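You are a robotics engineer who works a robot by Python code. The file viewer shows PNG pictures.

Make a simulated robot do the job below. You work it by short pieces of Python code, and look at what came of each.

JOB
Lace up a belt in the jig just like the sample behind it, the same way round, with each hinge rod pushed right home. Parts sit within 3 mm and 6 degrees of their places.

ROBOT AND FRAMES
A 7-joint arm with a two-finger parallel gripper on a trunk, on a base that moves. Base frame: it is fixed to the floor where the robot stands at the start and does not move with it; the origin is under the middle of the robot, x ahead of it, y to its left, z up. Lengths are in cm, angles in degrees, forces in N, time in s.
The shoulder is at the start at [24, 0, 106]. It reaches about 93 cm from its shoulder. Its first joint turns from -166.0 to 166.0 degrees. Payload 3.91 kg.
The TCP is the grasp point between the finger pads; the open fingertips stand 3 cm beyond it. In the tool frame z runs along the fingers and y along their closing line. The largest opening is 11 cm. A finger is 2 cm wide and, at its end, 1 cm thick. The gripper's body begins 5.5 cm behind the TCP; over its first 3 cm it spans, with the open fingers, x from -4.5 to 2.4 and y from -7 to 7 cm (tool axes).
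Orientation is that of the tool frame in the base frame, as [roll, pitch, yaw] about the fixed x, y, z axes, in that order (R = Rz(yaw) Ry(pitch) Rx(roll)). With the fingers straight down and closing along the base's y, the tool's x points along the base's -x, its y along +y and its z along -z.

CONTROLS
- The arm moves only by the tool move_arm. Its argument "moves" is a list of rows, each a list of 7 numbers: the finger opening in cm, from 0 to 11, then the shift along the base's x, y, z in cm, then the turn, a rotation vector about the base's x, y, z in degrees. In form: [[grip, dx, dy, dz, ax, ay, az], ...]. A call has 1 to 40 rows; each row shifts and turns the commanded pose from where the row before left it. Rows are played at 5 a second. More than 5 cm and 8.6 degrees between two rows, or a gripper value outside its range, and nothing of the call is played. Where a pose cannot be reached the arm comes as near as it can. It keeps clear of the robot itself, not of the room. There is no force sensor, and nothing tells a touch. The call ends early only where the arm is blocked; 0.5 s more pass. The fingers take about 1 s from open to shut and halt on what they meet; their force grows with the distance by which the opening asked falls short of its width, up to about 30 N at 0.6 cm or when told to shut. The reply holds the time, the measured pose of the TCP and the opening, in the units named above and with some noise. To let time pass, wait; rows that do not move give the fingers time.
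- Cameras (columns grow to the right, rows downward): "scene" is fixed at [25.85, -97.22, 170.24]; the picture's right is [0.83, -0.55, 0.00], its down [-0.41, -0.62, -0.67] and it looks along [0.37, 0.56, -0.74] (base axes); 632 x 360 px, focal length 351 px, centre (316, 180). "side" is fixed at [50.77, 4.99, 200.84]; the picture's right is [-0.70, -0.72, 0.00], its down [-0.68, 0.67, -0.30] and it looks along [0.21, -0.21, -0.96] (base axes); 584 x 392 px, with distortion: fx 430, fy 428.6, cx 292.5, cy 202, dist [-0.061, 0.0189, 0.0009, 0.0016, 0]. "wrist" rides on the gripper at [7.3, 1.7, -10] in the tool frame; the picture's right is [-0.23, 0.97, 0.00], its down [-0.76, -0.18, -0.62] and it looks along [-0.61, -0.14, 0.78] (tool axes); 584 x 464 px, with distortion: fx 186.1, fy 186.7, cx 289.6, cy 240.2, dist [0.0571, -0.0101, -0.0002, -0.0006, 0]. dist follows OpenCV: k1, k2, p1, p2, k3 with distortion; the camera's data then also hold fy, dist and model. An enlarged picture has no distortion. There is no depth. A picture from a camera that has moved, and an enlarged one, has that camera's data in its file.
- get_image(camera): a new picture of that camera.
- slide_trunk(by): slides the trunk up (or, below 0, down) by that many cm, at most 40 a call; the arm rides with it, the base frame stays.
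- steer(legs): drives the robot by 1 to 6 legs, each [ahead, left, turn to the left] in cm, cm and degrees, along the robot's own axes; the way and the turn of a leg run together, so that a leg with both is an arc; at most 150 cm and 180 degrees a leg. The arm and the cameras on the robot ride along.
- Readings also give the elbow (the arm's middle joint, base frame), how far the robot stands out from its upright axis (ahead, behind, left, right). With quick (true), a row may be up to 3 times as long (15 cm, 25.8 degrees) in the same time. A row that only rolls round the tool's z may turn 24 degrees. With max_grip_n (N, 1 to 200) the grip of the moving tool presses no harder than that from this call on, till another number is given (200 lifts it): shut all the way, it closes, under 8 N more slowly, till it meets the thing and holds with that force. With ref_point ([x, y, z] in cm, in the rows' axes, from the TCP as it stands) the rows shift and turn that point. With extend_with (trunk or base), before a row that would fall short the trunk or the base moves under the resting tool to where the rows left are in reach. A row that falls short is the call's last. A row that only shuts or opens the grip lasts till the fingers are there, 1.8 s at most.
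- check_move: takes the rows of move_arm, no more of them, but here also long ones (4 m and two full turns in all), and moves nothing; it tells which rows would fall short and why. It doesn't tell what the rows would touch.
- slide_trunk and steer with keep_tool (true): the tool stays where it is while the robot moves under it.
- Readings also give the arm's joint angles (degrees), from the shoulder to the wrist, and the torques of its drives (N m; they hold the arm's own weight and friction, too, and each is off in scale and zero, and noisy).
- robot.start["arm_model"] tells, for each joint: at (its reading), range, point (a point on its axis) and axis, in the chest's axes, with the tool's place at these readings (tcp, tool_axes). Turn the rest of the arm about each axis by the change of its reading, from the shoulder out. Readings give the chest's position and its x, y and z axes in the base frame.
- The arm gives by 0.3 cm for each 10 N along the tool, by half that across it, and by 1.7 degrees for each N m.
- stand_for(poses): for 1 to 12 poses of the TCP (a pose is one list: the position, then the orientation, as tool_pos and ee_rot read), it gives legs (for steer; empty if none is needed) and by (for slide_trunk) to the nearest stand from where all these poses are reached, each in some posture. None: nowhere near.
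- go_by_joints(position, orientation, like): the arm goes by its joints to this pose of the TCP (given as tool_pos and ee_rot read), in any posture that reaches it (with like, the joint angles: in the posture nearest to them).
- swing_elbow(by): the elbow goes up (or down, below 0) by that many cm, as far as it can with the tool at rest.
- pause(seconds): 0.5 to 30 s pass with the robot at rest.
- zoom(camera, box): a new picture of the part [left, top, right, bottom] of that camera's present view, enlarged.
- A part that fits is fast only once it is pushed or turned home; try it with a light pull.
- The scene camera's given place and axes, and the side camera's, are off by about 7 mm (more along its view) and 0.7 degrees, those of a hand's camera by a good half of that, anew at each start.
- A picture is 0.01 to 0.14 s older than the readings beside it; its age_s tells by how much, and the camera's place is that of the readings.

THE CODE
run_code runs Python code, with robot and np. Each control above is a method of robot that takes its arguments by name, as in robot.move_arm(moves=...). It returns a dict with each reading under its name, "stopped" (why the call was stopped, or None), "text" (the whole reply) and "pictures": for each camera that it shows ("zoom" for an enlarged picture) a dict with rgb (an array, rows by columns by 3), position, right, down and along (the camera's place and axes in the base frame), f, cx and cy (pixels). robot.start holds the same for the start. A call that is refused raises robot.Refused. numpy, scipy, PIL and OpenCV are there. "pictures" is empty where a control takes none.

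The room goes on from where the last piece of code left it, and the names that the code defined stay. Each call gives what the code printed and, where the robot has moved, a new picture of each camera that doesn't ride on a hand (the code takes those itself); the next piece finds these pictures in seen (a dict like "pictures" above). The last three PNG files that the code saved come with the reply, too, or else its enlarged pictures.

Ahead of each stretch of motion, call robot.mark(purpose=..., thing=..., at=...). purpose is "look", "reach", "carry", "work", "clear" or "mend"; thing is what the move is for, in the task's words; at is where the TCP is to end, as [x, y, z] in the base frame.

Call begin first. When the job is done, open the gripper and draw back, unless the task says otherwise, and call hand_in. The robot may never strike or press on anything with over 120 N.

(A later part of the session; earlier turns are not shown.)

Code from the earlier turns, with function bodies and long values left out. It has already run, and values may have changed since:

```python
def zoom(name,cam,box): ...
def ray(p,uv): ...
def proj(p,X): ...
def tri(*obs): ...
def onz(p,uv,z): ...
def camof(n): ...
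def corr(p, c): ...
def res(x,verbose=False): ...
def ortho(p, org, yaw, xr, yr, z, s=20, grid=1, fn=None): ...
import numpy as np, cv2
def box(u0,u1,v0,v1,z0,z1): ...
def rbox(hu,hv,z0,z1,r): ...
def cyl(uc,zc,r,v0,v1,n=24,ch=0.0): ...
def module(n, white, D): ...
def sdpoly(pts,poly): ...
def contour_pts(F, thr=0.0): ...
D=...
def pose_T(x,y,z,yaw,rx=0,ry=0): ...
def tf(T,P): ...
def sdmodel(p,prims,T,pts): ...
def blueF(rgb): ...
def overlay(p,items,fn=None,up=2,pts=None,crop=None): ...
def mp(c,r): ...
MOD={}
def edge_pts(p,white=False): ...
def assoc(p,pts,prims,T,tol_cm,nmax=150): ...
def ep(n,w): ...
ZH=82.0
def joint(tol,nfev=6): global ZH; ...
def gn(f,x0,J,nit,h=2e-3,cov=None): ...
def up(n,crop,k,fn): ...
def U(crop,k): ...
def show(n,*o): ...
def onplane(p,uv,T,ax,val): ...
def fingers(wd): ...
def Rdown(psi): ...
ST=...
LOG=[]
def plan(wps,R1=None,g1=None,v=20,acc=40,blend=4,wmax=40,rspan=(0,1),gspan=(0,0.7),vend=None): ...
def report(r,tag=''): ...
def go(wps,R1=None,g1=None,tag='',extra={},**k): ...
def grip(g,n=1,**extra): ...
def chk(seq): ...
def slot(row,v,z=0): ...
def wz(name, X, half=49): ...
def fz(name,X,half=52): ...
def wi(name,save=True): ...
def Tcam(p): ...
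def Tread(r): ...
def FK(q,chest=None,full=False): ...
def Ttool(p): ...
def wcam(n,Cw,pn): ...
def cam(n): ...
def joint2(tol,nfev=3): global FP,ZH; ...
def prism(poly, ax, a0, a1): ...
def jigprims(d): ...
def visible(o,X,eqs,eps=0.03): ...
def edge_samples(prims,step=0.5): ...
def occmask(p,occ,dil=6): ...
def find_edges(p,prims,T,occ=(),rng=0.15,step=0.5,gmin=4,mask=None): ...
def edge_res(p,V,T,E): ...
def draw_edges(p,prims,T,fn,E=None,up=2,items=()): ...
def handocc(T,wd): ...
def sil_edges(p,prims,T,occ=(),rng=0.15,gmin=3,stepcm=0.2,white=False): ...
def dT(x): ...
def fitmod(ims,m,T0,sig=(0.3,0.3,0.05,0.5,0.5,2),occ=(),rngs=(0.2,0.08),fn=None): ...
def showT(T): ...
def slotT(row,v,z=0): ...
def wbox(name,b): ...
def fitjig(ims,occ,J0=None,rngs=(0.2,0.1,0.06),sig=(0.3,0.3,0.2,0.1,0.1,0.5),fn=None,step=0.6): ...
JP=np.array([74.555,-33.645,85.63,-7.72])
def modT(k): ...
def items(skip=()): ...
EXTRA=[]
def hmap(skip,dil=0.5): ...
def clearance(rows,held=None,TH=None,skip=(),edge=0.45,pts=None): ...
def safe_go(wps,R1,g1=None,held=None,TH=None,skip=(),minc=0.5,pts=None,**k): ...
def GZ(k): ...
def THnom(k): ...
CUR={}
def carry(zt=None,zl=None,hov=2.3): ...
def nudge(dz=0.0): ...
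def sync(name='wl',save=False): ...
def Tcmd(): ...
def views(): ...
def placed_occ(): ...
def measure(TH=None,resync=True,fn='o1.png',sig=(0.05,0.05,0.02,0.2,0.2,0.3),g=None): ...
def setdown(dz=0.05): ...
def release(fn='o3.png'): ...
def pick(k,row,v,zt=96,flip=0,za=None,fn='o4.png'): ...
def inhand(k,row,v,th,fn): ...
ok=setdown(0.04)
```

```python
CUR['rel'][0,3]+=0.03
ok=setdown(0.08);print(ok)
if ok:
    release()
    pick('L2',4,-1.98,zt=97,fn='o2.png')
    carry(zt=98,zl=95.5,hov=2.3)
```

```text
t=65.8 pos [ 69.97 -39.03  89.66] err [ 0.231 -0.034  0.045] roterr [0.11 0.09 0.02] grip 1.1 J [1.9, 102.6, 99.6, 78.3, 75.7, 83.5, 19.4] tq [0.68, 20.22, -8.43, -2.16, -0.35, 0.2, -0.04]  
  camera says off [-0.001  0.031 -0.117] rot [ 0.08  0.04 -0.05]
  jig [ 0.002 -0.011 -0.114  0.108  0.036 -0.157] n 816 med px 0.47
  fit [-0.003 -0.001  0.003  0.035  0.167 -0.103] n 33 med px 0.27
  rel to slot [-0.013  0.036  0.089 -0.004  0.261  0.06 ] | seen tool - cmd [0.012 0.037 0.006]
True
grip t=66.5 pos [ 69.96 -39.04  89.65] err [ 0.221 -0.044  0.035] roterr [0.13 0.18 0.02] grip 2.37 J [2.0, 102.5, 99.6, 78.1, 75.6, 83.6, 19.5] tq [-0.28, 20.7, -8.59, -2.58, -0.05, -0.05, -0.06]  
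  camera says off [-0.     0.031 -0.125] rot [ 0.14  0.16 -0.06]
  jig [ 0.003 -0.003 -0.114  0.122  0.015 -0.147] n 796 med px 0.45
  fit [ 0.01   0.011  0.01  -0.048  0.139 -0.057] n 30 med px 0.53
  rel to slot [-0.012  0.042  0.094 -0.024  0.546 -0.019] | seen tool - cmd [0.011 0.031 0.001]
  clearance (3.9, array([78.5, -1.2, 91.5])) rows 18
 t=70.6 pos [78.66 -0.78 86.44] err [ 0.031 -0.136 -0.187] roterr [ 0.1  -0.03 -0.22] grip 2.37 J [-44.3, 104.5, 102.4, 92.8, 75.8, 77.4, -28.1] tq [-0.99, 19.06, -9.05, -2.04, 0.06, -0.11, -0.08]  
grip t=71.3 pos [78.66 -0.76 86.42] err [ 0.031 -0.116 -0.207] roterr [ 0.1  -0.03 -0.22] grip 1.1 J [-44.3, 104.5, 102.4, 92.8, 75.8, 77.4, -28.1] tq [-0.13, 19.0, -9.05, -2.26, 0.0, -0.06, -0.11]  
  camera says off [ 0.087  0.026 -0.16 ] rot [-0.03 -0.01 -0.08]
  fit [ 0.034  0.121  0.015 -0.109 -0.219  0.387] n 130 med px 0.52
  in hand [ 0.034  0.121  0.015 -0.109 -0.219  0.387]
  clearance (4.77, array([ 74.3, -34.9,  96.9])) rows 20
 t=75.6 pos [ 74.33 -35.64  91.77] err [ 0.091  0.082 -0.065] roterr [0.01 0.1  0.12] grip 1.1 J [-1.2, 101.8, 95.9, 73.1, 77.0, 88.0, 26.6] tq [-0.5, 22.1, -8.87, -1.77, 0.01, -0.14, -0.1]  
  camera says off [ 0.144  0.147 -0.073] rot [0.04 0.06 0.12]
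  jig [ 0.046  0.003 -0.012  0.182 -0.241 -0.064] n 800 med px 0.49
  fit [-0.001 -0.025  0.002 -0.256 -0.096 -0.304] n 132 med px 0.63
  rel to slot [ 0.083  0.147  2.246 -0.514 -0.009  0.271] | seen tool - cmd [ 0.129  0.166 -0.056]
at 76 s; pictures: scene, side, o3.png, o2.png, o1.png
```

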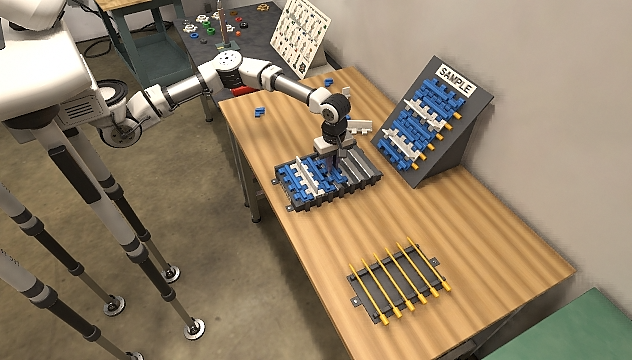

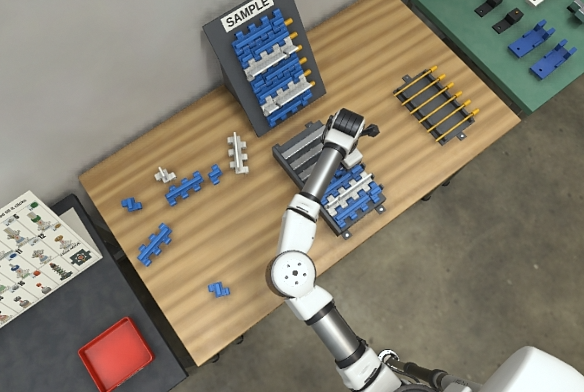

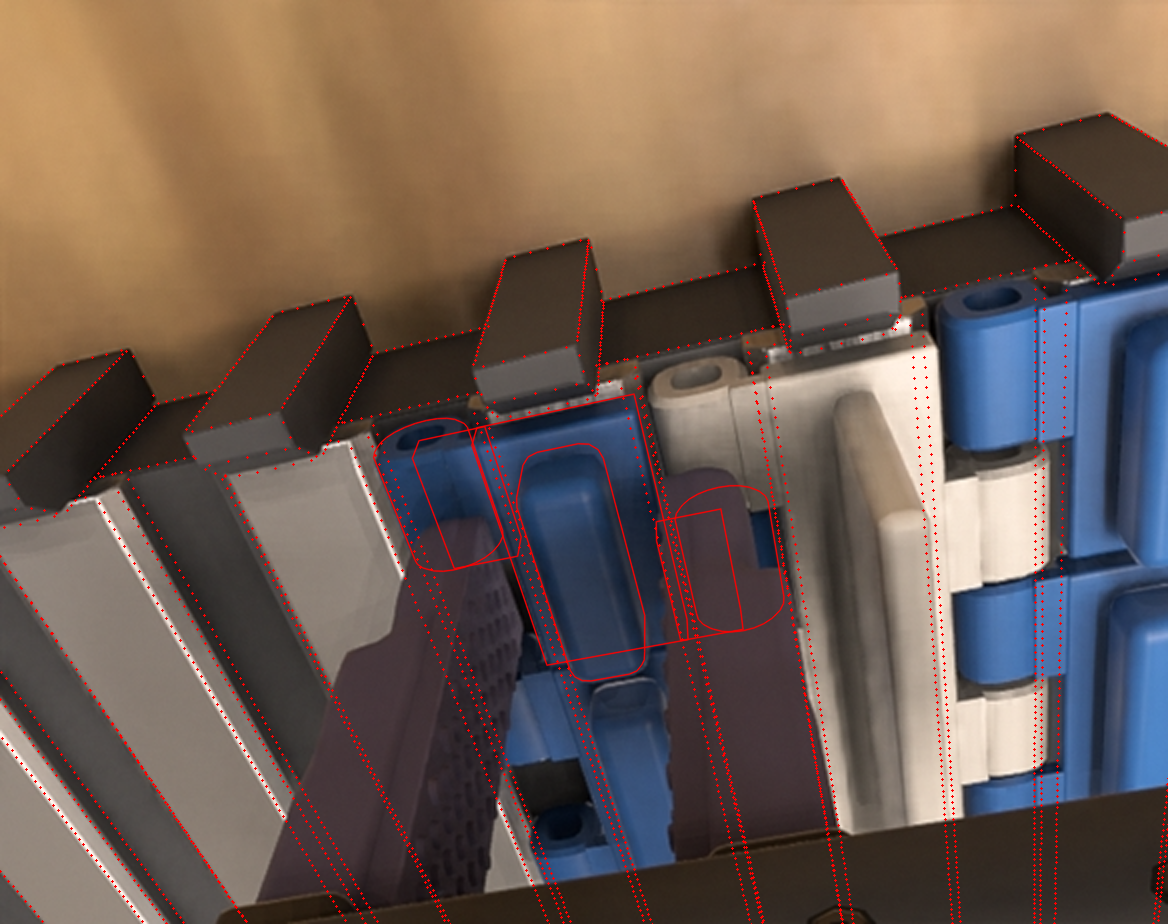

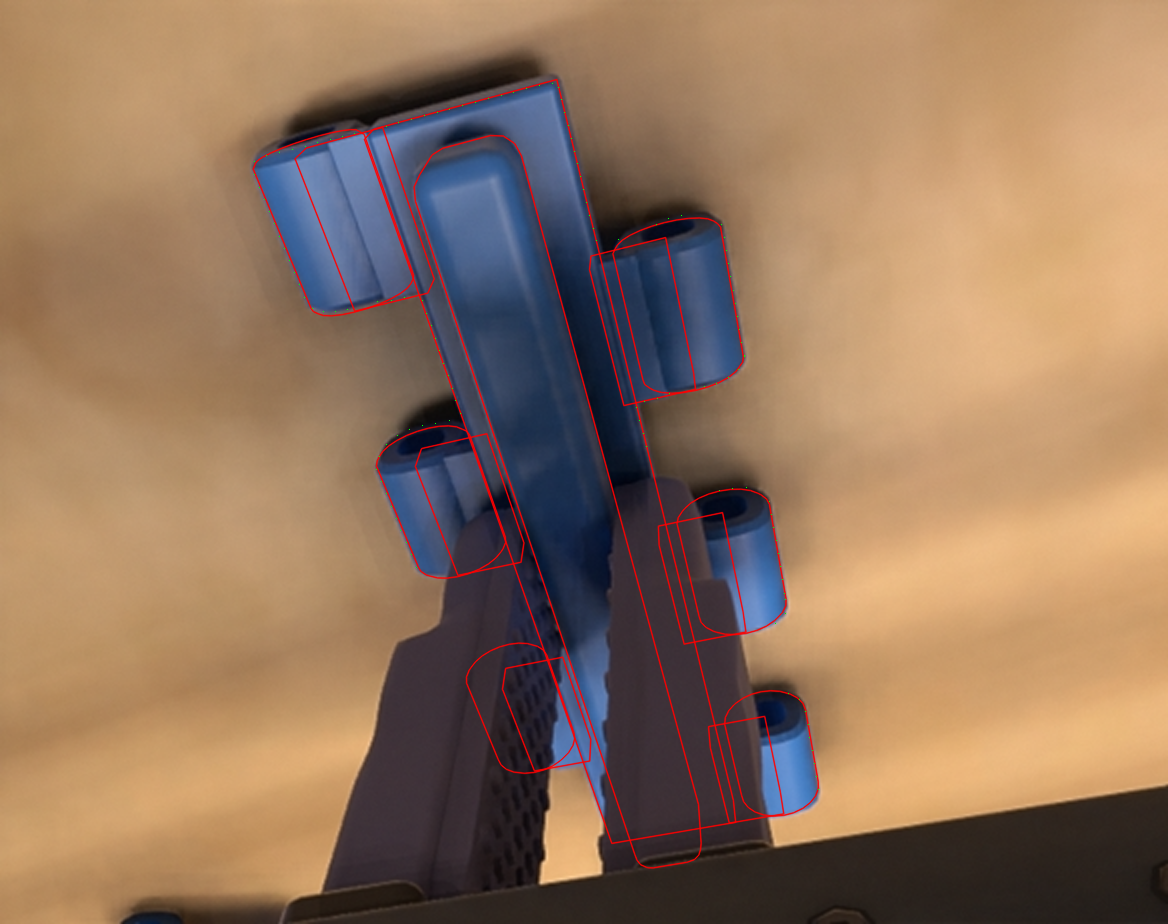

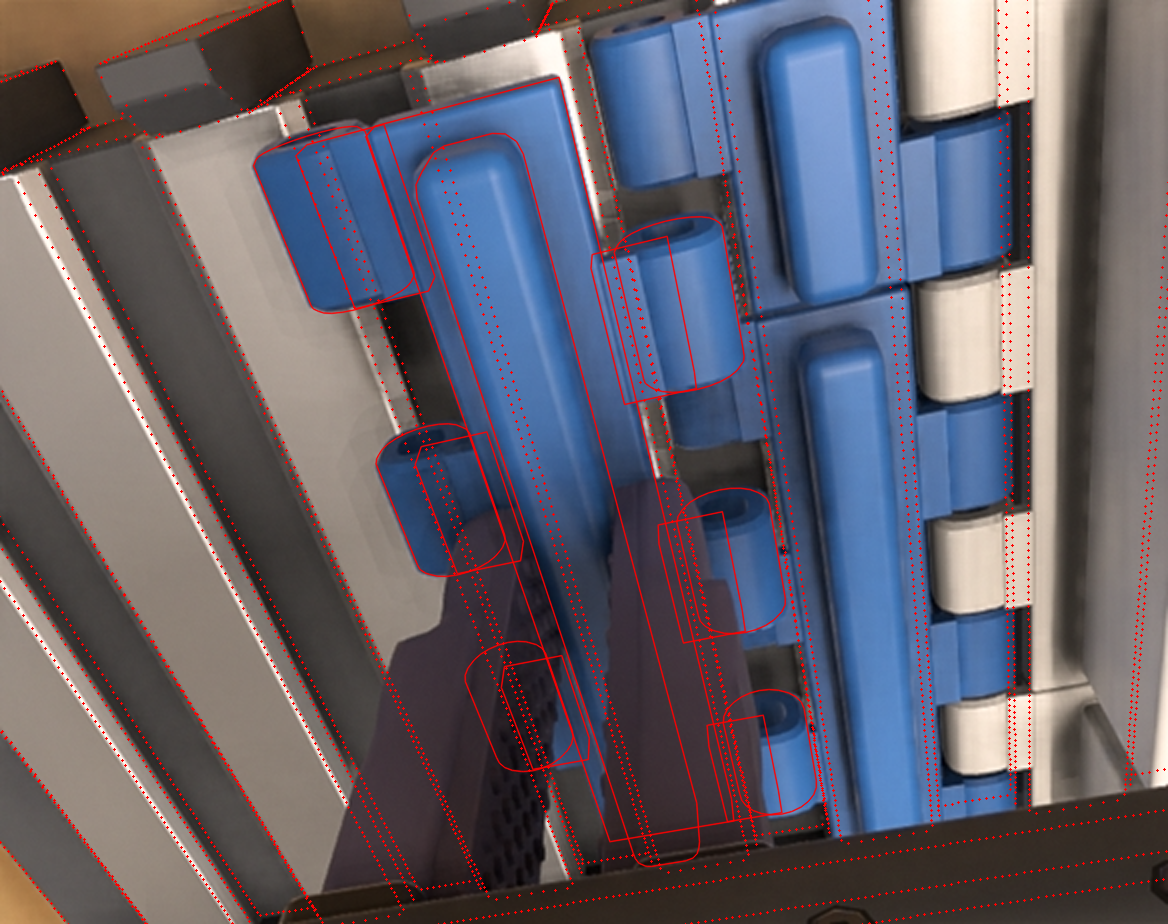

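```python
CUR['rel'][1,3]-=0.02
ok=setdown(0.06);print(ok)
if ok:
    release()
    pick('S2',4,6.0,zt=97,fn='o2.png')
    carry(zt=97.5,zl=94.5,hov=2.3)
```

```text
t=76.9 pos [ 74.25 -35.8   89.66] err [-0.019 -0.129  0.067] roterr [ 0.18 -0.13  0.12] grip 1.1 J [-1.0, 100.3, 97.1, 73.6, 78.2, 86.4, 26.1] tq [0.78, 19.93, -8.01, -1.32, -0.49, -0.01, -0.06]  
  camera says off [ 0.047 -0.105  0.151] rot [ 0.14 -0.15  0.16]
  jig [ 0.095 -0.035  0.008  0.054 -0.283 -0.035] n 748 med px 0.51
  fit [-0.001 -0.016  0.028 -0.167  0.019 -0.13 ] n 106 med px 0.42
  rel to slot [-0.003 -0.037  0.234 -0.426 -0.149  0.151] | seen tool - cmd [-0.021 -0.057  0.145]
False
at 77 s; pictures: scene, side, o2.png
```

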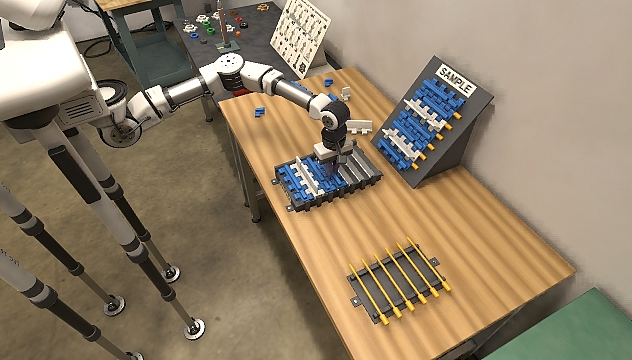

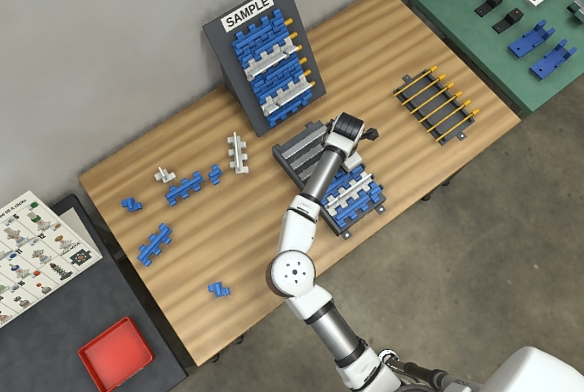

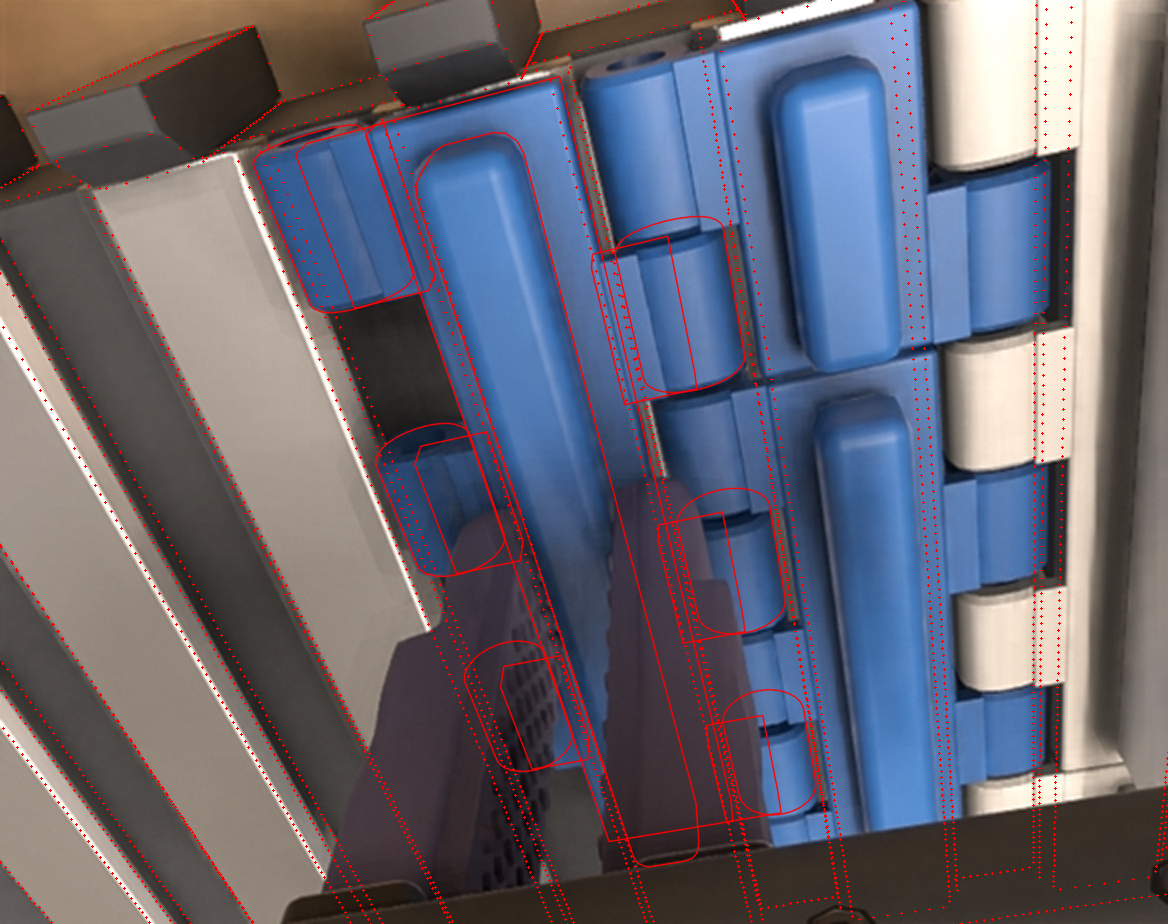

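```python
X=slotT(4,-3,0.5)[:3,3]
fz('c6',X,35)
it=[(module(3,0,D),slotT(4,-2.0)),(module(1,0,D),slotT(3,-5.9)),(module(3,1,D),slotT(2,-1.88))]
overlay(cam('c6'),it,'o1.png');overlay(cam('c6'),[],'o2.png');
```

```text
at 77 s; pictures: o1.png, o2.png
```

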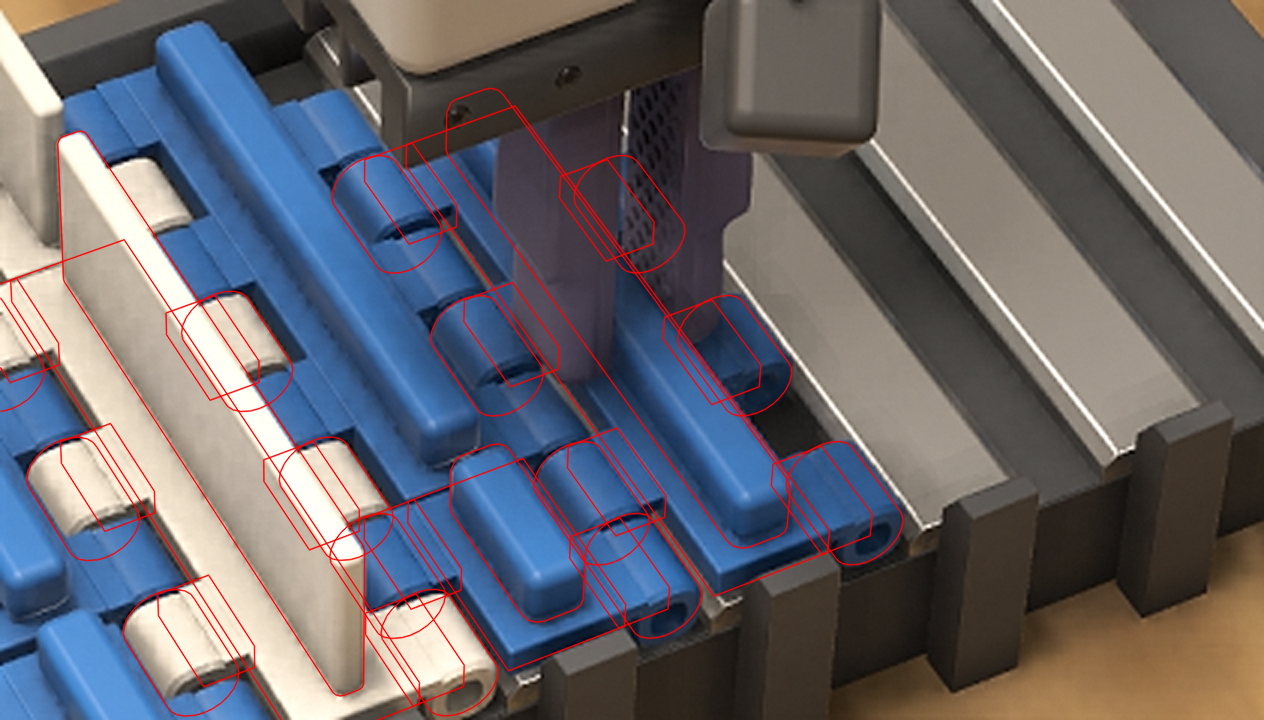

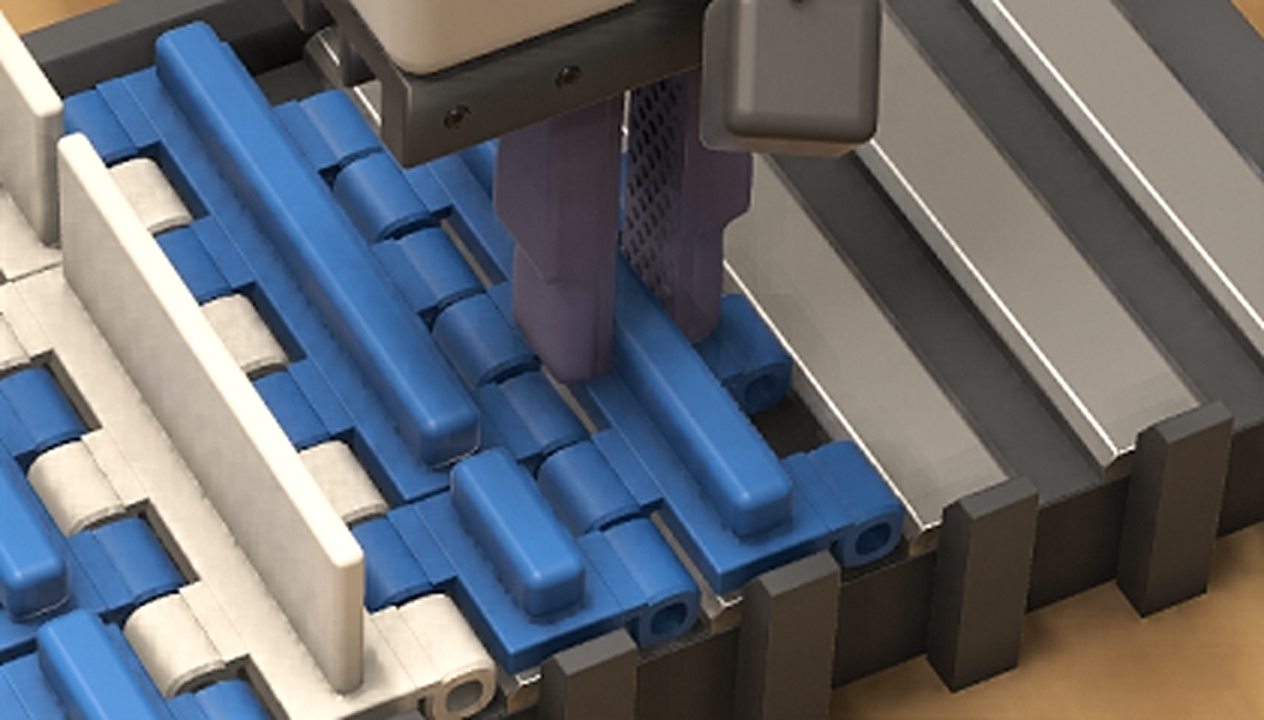

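```python
release()
pick('S2',4,6.0,zt=97,fn='o2.png')
carry(zt=97.5,zl=94.5,hov=2.3)
```

```text
grip t=77.6 pos [ 74.25 -35.9   89.56] err [-0.019 -0.229 -0.033] roterr [ 0.18 -0.13  0.12] grip 2.38 J [-1.0, 100.3, 97.1, 73.6, 78.3, 86.3, 26.1] tq [-0.41, 21.48, -8.86, -1.87, -0.06, -0.06, -0.13]  
  camera says off [-0.125 -0.183  0.087] rot [ 0.11 -0.14  0.08]
  jig [-0.051 -0.114  0.059  0.02  -0.296 -0.071] n 739 med px 0.52
  fit [ 0.027 -0.006 -0.054  0.123  0.067 -0.065] n 92 med px 0.39
  rel to slot [ 0.01  -0.067  0.064 -0.296 -0.06   0.038] | seen tool - cmd [-0.036 -0.079  0.029]
  clearance (3.64, array([72.7, 10.5, 91.2])) rows 18
 t=81.5 pos [72.48 10.99 86.41] err [-0.187 -0.229 -0.217] roterr [ 0.01  0.22 -0.13] grip 2.38 J [-64.0, 103.8, 99.1, 104.1, 78.4, 78.2, -9.3] tq [0.48, 17.47, -9.24, -2.19, 0.04, -0.16, -0.13]  
grip t=82.5 pos [72.49 10.97 86.43] err [-0.177 -0.249 -0.197] roterr [ 0.01  0.22 -0.13] grip 1.09 J [-63.9, 103.8, 99.1, 104.1, 78.4, 78.2, -9.3] tq [-0.09, 17.23, -9.07, -1.97, -0.01, -0.09, -0.09]  
  camera says off [-0.182 -0.106 -0.135] rot [-0.02  0.35 -0.1 ]
  fit [ 0.039 -0.122  0.052  0.03   0.011 -0.002] n 46 med px 0.30
  in hand [ 0.039 -0.122  0.052  0.03   0.011 -0.002]
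  clearance (3.8, array([ 75.3, -26.8,  95.9])) rows 17
 t=86.4 pos [ 75.18 -27.82  91.86] err [-0.159 -0.247  0.062] roterr [ 0.11  0.09 -0.28] grip 1.09 J [-13.0, 102.6, 94.6, 82.7, 76.9, 87.3, 29.0] tq [-0.4, 19.86, -8.96, -1.94, 0.01, -0.19, -0.08]  
  camera says off [-0.008 -0.209  0.089] rot [ 0.1   0.11 -0.25]
  jig [ 0.024 -0.025  0.066 -0.147 -0.206 -0.252] n 549 med px 0.37
  fit [-0.007  0.002  0.004 -0.023 -0.012 -0.051] n 50 med px 0.44
  rel to slot [-0.037 -0.182  2.342  0.238  0.327 -0.05 ] | seen tool - cmd [-0.035 -0.196  0.038]
at 86 s; pictures: scene, side, o3.png, o2.png, o1.png
```

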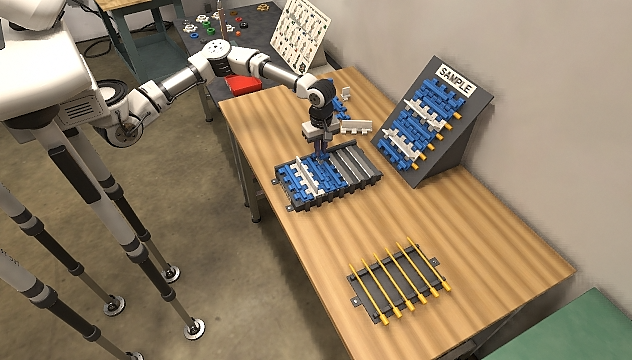

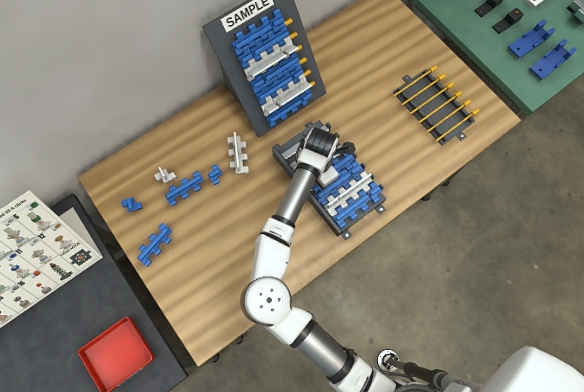

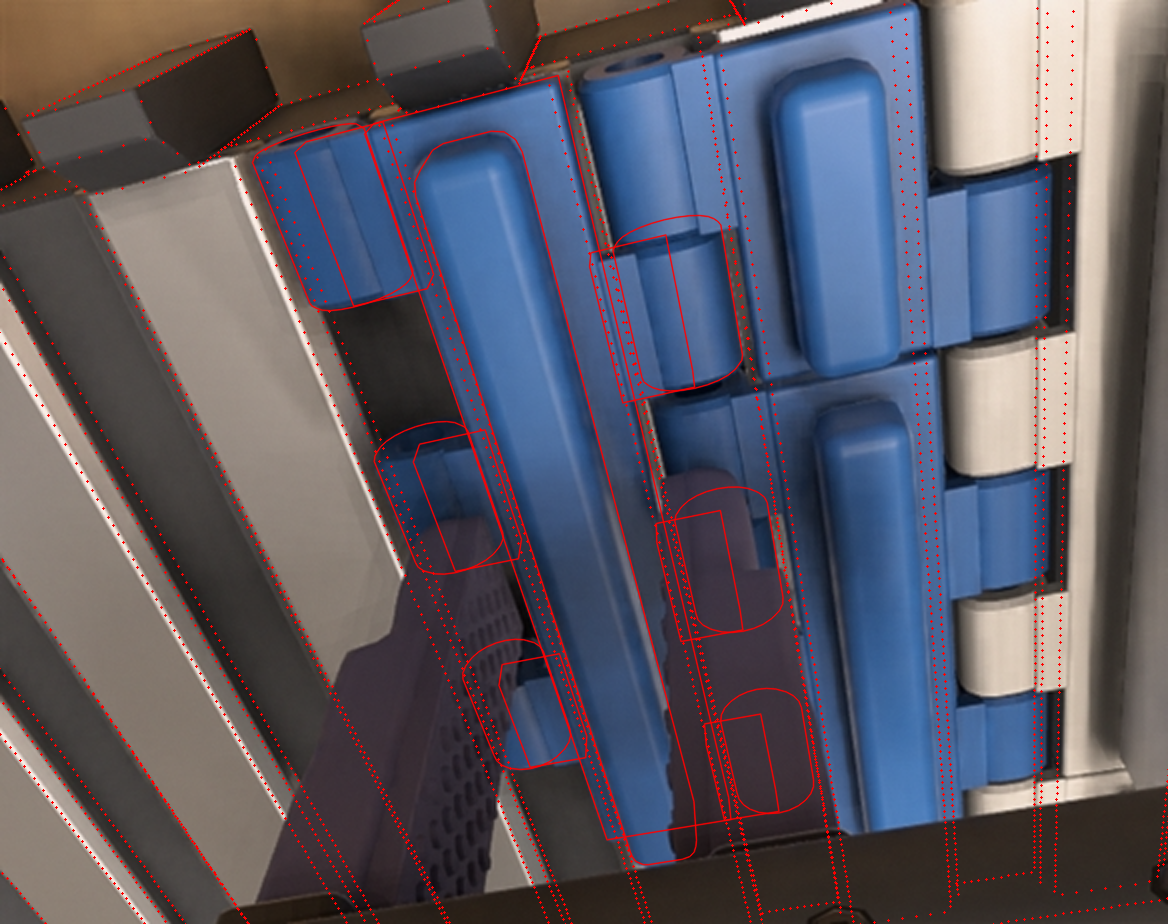

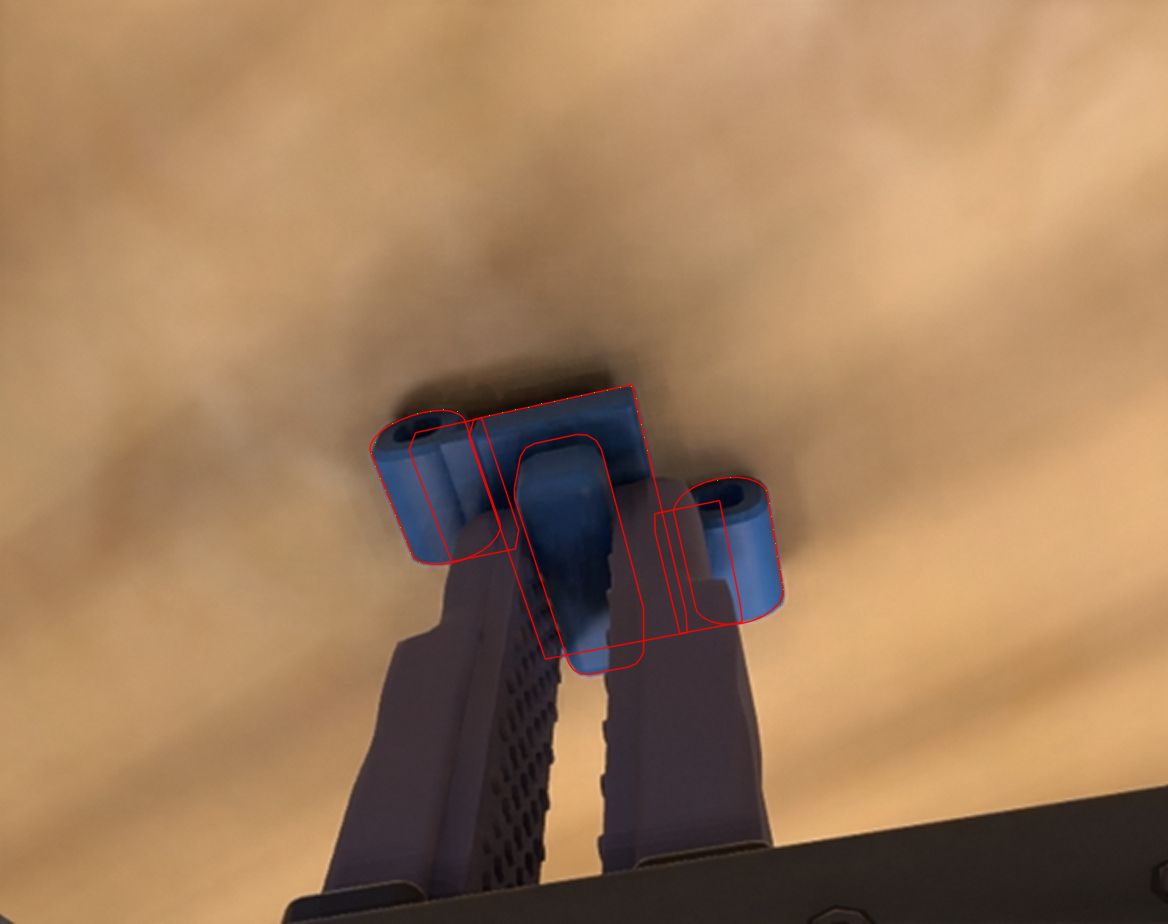

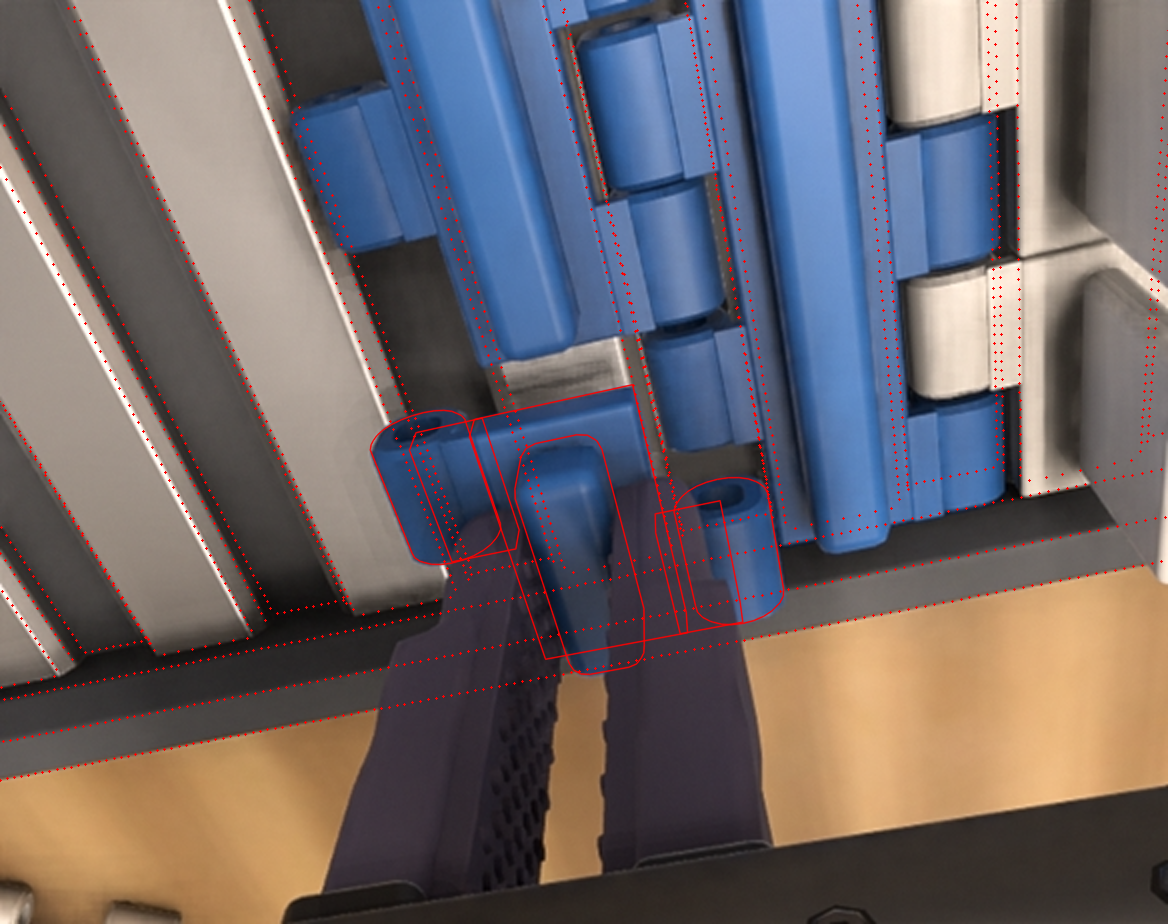

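```python
CUR['rel'][1,3]+=0.04;CUR['rel'][0,3]+=0.01
ok=setdown(0.1);print(ok)
if ok: release()
```

```text
t=87.7 pos [ 75.41 -27.69  89.67] err [ 0.06  -0.058  0.075] roterr [ 0.11  0.09 -0.28] grip 1.09 J [-13.2, 101.0, 96.0, 83.2, 78.3, 85.6, 28.9] tq [-0.26, 19.73, -9.06, -1.94, -0.07, -0.07, -0.01]  
  camera says off [ 0.132  0.056 -0.033] rot [ 0.1   0.01 -0.12]
  jig [ 0.072  0.01  -0.037 -0.121 -0.231 -0.124] n 466 med px 0.36
  fit [ 0.002  0.006  0.018 -0.037  0.085 -0.094] n 40 med px 0.34
  rel to slot [ 0.051  0.02   0.135  0.186  0.342 -0.139] | seen tool - cmd [0.061 0.048 0.017]
True
grip t=88.5 pos [ 75.41 -27.68  89.67] err [ 0.06  -0.048  0.075] roterr [ 0.11  0.09 -0.28] grip 2.4 J [-13.2, 101.0, 96.0, 83.2, 78.3, 85.6, 28.9] tq [-0.23, 20.44, -9.06, -2.09, -0.05, -0.08, -0.08]  
  camera says off [ 0.133  0.055 -0.034] rot [ 0.09  0.01 -0.12]
  jig [ 0.072  0.004 -0.032 -0.149 -0.23  -0.133] n 452 med px 0.35
  fit [-0.02  -0.011 -0.038 -0.14  -0.035  0.07 ] n 35 med px 0.48
  rel to slot [ 0.032  0.013  0.094  0.068  0.302 -0.062] | seen tool - cmd [0.061 0.05  0.014]
at 89 s; pictures: scene, side, o2.png, o3.png
```

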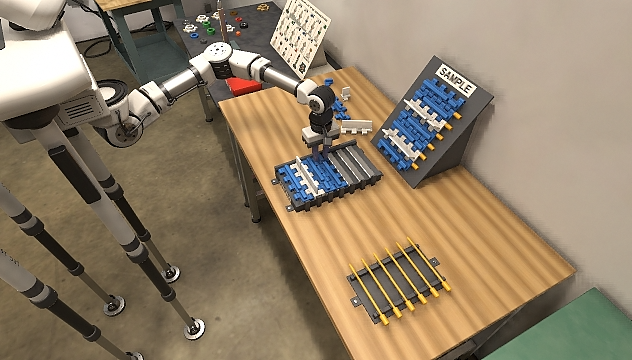

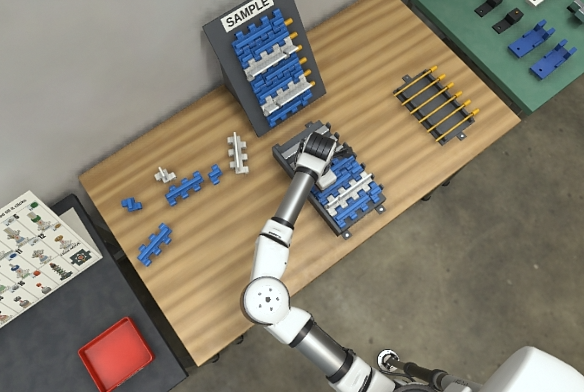

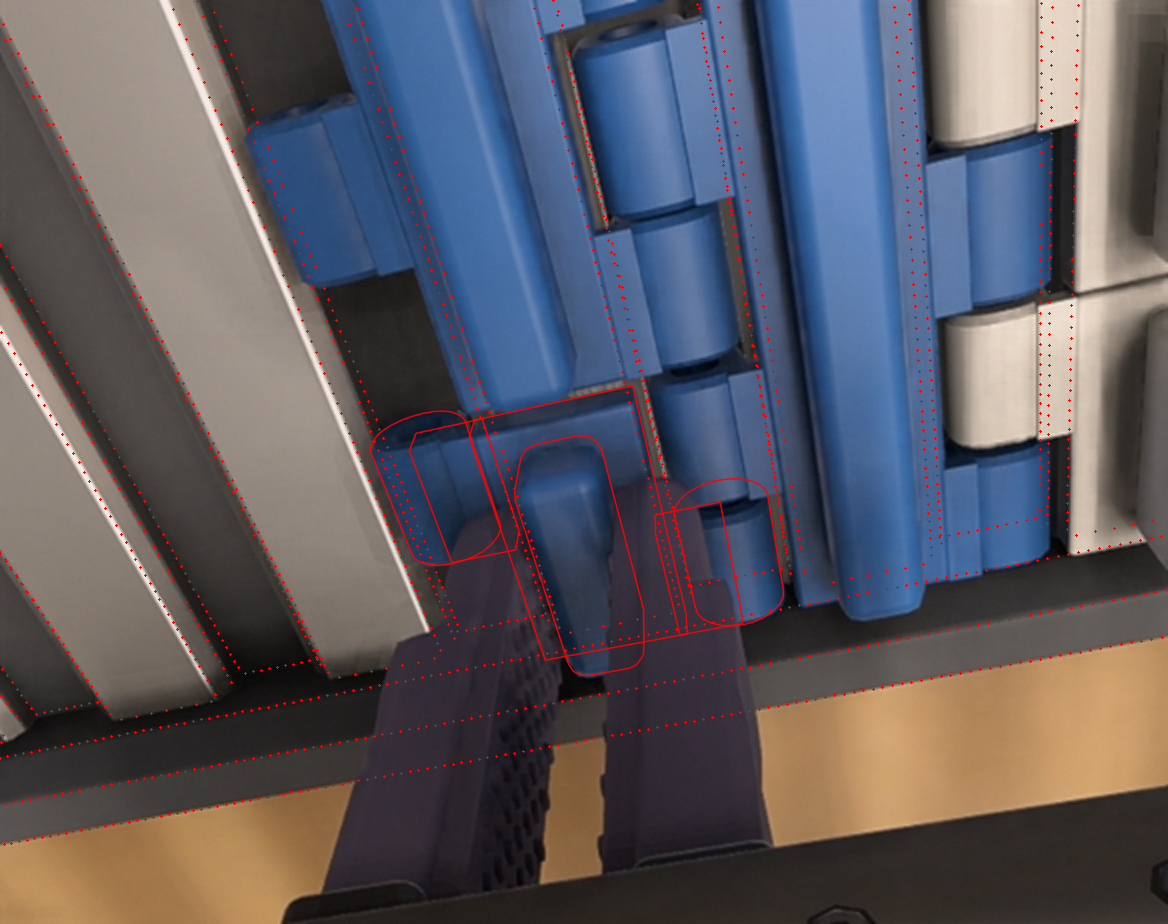

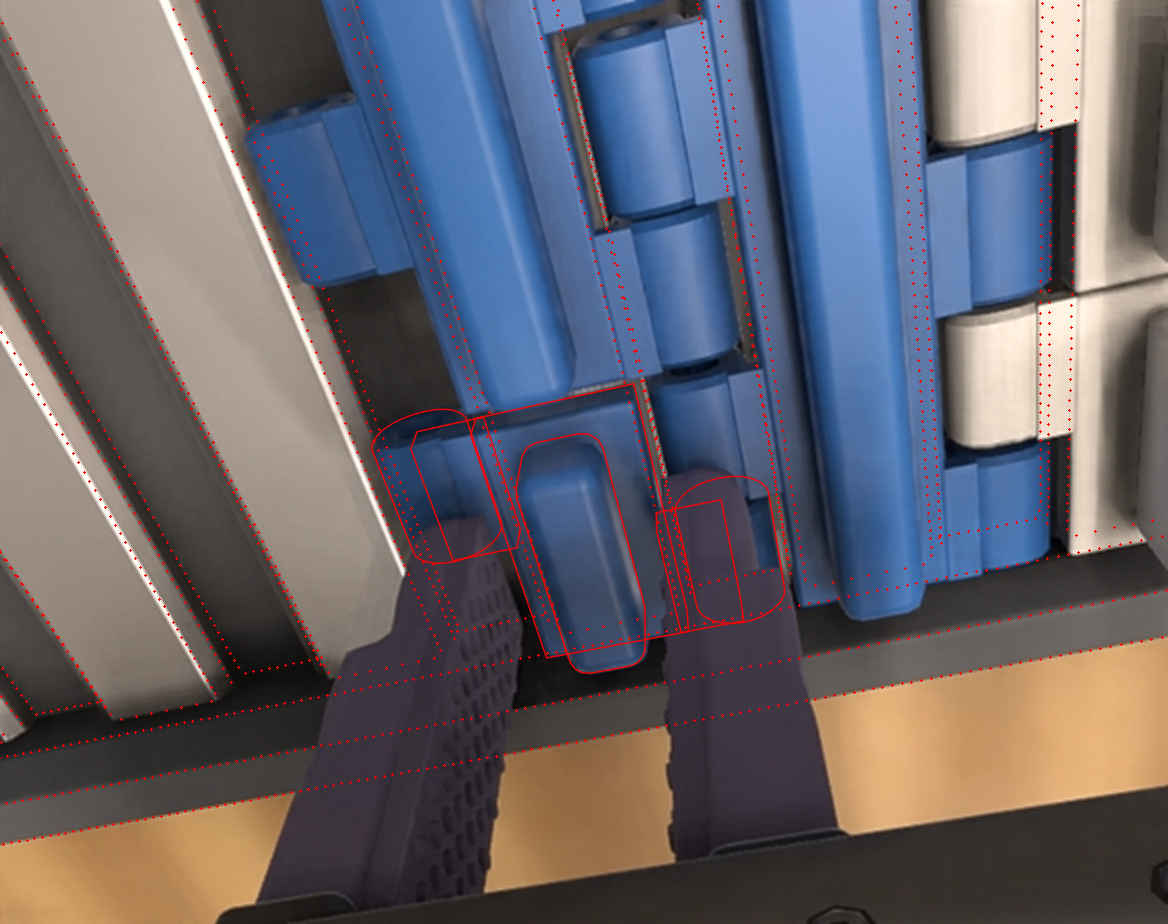

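```python
for n,a,b in [('board bottom left',(151,242),(82,83)),('board top left',(330,1),(98,78)),('board top right',(494,115),None),('board bottom right',None,(452,272))]:
    if n=='board bottom left':print(n,tri((cam('c_sample'),a),(cam('s_jig'),b)))
    elif a and b:print(n,tri((cam('c_sample'),a),(cam('s_sample'),b)))
    elif b:print(n,onz(cam('s_sample'),b,82.3))
P=[]
for k in('L4','L5','S4','S5','WL2','WS2'):
    p=MOD[k]['p'];P.append([float(p[0]),float(p[1]),86.6,180,0,float((p[3]+270+180)%360-180)])
for row,v in((7,-6),(5,2)):P.append(list(map(float,slotT(row,v,3.9)[:3,3]))+[180,0,-97.7])
print(robot.stand_for(poses=P)['text'])
```

```text
board bottom left (array([ 97.836, -27.73 ,  82.518]), [0.01, 0.01])
board top left (array([118.901, -30.2  , 111.637]), [0.06, 0.06])
board bottom right [ 94.631 -52.97   82.3  ]
legs: [[30.0, 0.0, 0.0]]
by: 0.0
at 89 s; pictures: scene, side
```

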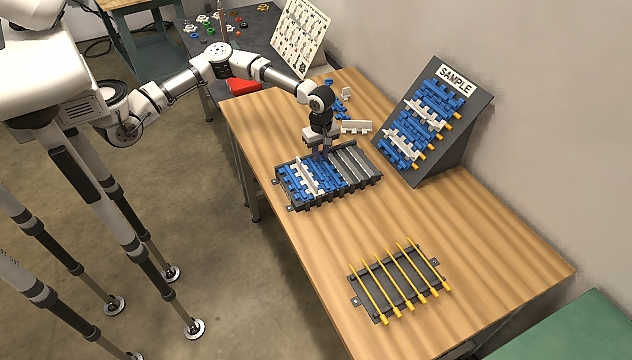

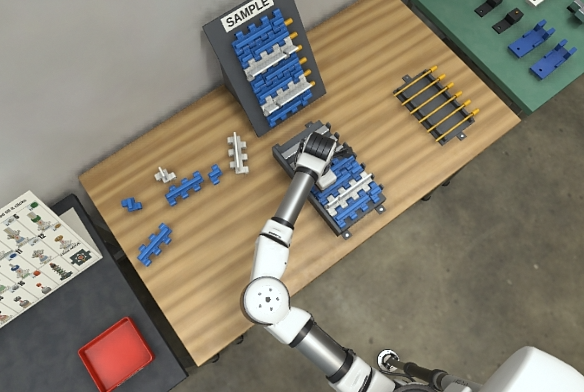

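```python
for uv in[(197,328),(171,273),(114,305)]:print(onz(cam('c0'),uv,1.0))
sh=np.array([20,0,0])
seq=[(ST['p']+[0,0,8],262)]
for k,(row,v) in zip(('WL2','WS2','L5','S5','L4','S4'),((5,2),(5,-6),(6,-2),(6,6),(7,2),(7,-6))):
    p=MOD[k]['p'];g=np.array([p[0],p[1],86.6])-sh
    chk([(ST['p']+[0,0,8],262),(g+[0,0,9],p[3]+270),(g,p[3]+270),(g+[0,0,9],p[3]+270),(slotT(row,v,12)[:3,3]-sh,262),(slotT(row,v,3.9)[:3,3]-sh,262)])
TS=pose_T(97.84,-27.73,82,-7.3)
EXTRA[:]=[([box(i*1.0,i*1.0+1,-25.5,0,0,0.6+(i+1)*1.38) for i in range(21)]+[box(i*1.0-4,i*1.0+1,-24,-3.5,0,3+(i+1)*1.38) for i in range(2,18)],TS)]
```

```text
[ 13.74 -16.65   1.  ]
[13.065 17.762  1.   ]
[-15.638  16.692   1.   ]
every row is in reach
every row is in reach
every row is in reach
every row is in reach
every row is in reach
every row is in reach
at 89 s; pictures: scene, side
```

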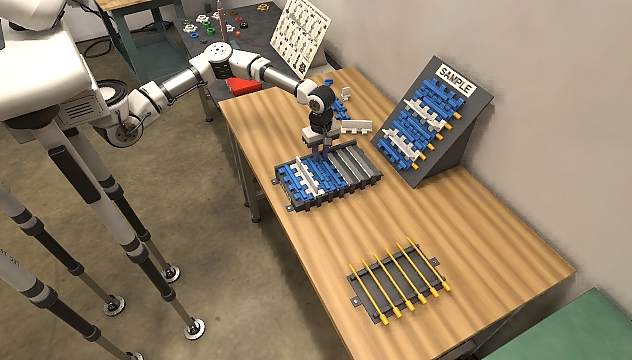

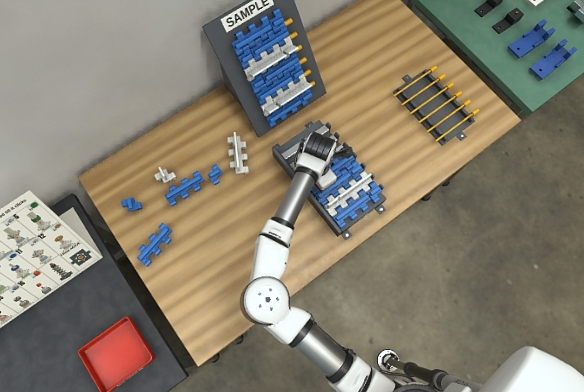

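```python
p=MOD['WL2']['p'];p0=ST['p']
robot.mark(purpose='reach',thing='long white module for row 5',at=[float(p[0]),float(p[1]),ZH+4.6])
safe_go([[p0[0],p0[1],96.5],[p[0]-20,p[1],95]],Rdown(p[3]+270),blend=3.5,rspan=(0.25,1))
r0=ST['last']
r=robot.steer(legs=[[20,0,0]]);print(r['text']);ST['last']=r;LOG.append((None,None,r))
T=sync('w7',True);print(showT(T))
```

```text
clearance (4.53, array([ 75.5, -27.2,  95. ])) rows 15
 t=91.8 pos [ 78.03 -19.03  95.1 ] err [-0.115  0.033  0.1  ] roterr [-0.2  -0.1   0.26] grip 2.4 J [-23.2, 108.5, 96.1, 84.4, 70.9, 85.9, -22.8] tq [-0.11, 19.58, -8.69, -2.71, -0.08, -0.12, -0.09]  
clock: 93.9
tool_pos: [98.48, -18.71, 95.05]
ee_rot: [-180.0, -0.2, -36.5]
gripper_width: 2.4
joint angles: [-23.2, 108.5, 96.1, 84.4, 70.9, 85.9, -22.7]
joint torques: [-0.24, 19.44, -8.85, -2.69, 0.0, -0.07, -0.09]
elbow: [77.32, 10.58, 116.97]
trunk travel left (down, up): [-57.3, 11.0]
robot x, y, heading: [20.36, 0.04, 0.1]
stands out: [85.2, 34.0, 34.0, 34.0]
chest position: [34.26, -0.03, 105.86]
chest axes: [[1.0, 0.0034, 0.0003], [-0.0034, 1.0, 0.0], [-0.0003, 0.0, 1.0]]
  camera says off [20.426  0.437  0.001] rot [-0.12 -0.08  0.21]
[ 98.571 -18.625  95.001 179.951  -0.138 -36.654]
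at 94 s; pictures: scene, side, w.png
```

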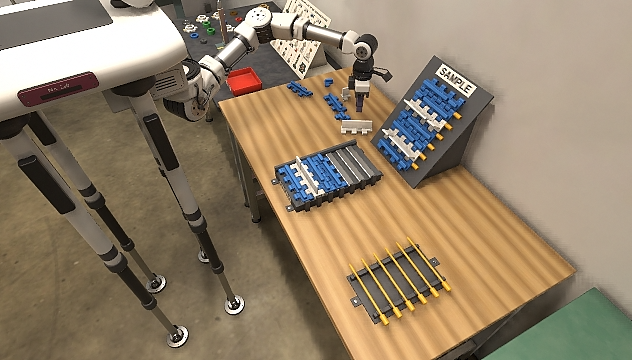

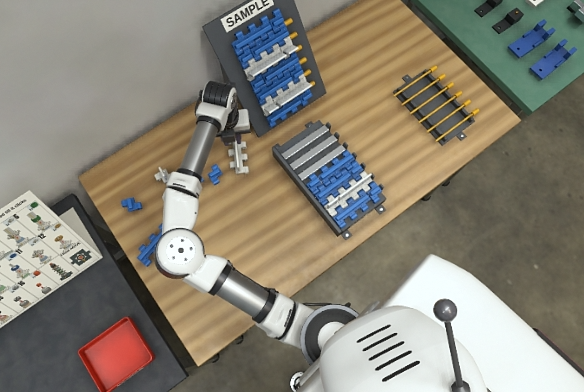

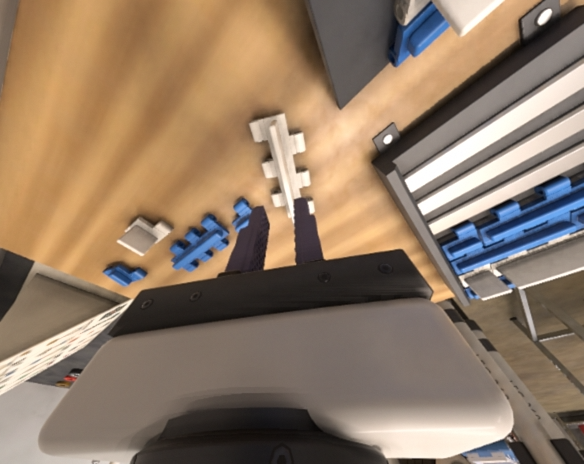

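```python
ims=[]
for k in('WL2','L5','WS2','S4'):
    wz('w7_'+k,MOD[k]['p'][:3],{'WL2':75,'L5':60}.get(k,49));ims.append('w7_'+k)
wbox('w7_j',(350,90,584,275))
ho=handocc(T,2.4)
Tj=fitjig(['w7_j'],[ho]+placed_occ(),rngs=(0.5,0.25,0.12,0.06),sig=(0.5,0.5,0.3,0.15,0.15,0.5),fn=['o2.png'])
for k in('WL2','L5','WS2','S4'):
    Tm=fitmod(['w7_'+k],MOD[k],pose_T(*MOD[k]['p']),sig=(0.5,0.5,0.1,0.1,0.1,0.5),occ=[ho],rngs=(0.5,0.25,0.1),fn='o1.png' if k=='WL2' else None)
    print(k,showT(Tm)[:3]-MOD[k]['p'][:3])
print(showT(Tj)[:3]-JP[:3])
```

```text
jig [ 0.034  0.133 -0.173 -0.238  0.29   0.063] n 387 med px 0.30
  fit [ 0.254 -0.016 -0.153  0.002  0.012 -0.03 ] n 193 med px 0.32
WL2 [ 0.165  0.194 -0.153]
  fit [ 0.176  0.134 -0.027 -0.011  0.052 -0.057] n 191 med px 0.48
L5 [ 0.198  0.097 -0.027]
  fit [-0.251 -0.172  0.259 -0.023 -0.038  0.12 ] n 96 med px 0.57
WS2 [ 0.109 -0.284  0.259]
  fit [ 0.08  -0.138  0.004 -0.012 -0.046  0.791] n 71 med px 0.62
S4 [0.159 0.009 0.004]
[ 0.051  0.127 -0.173]
at 94 s; pictures: o2.png, o1.png
```

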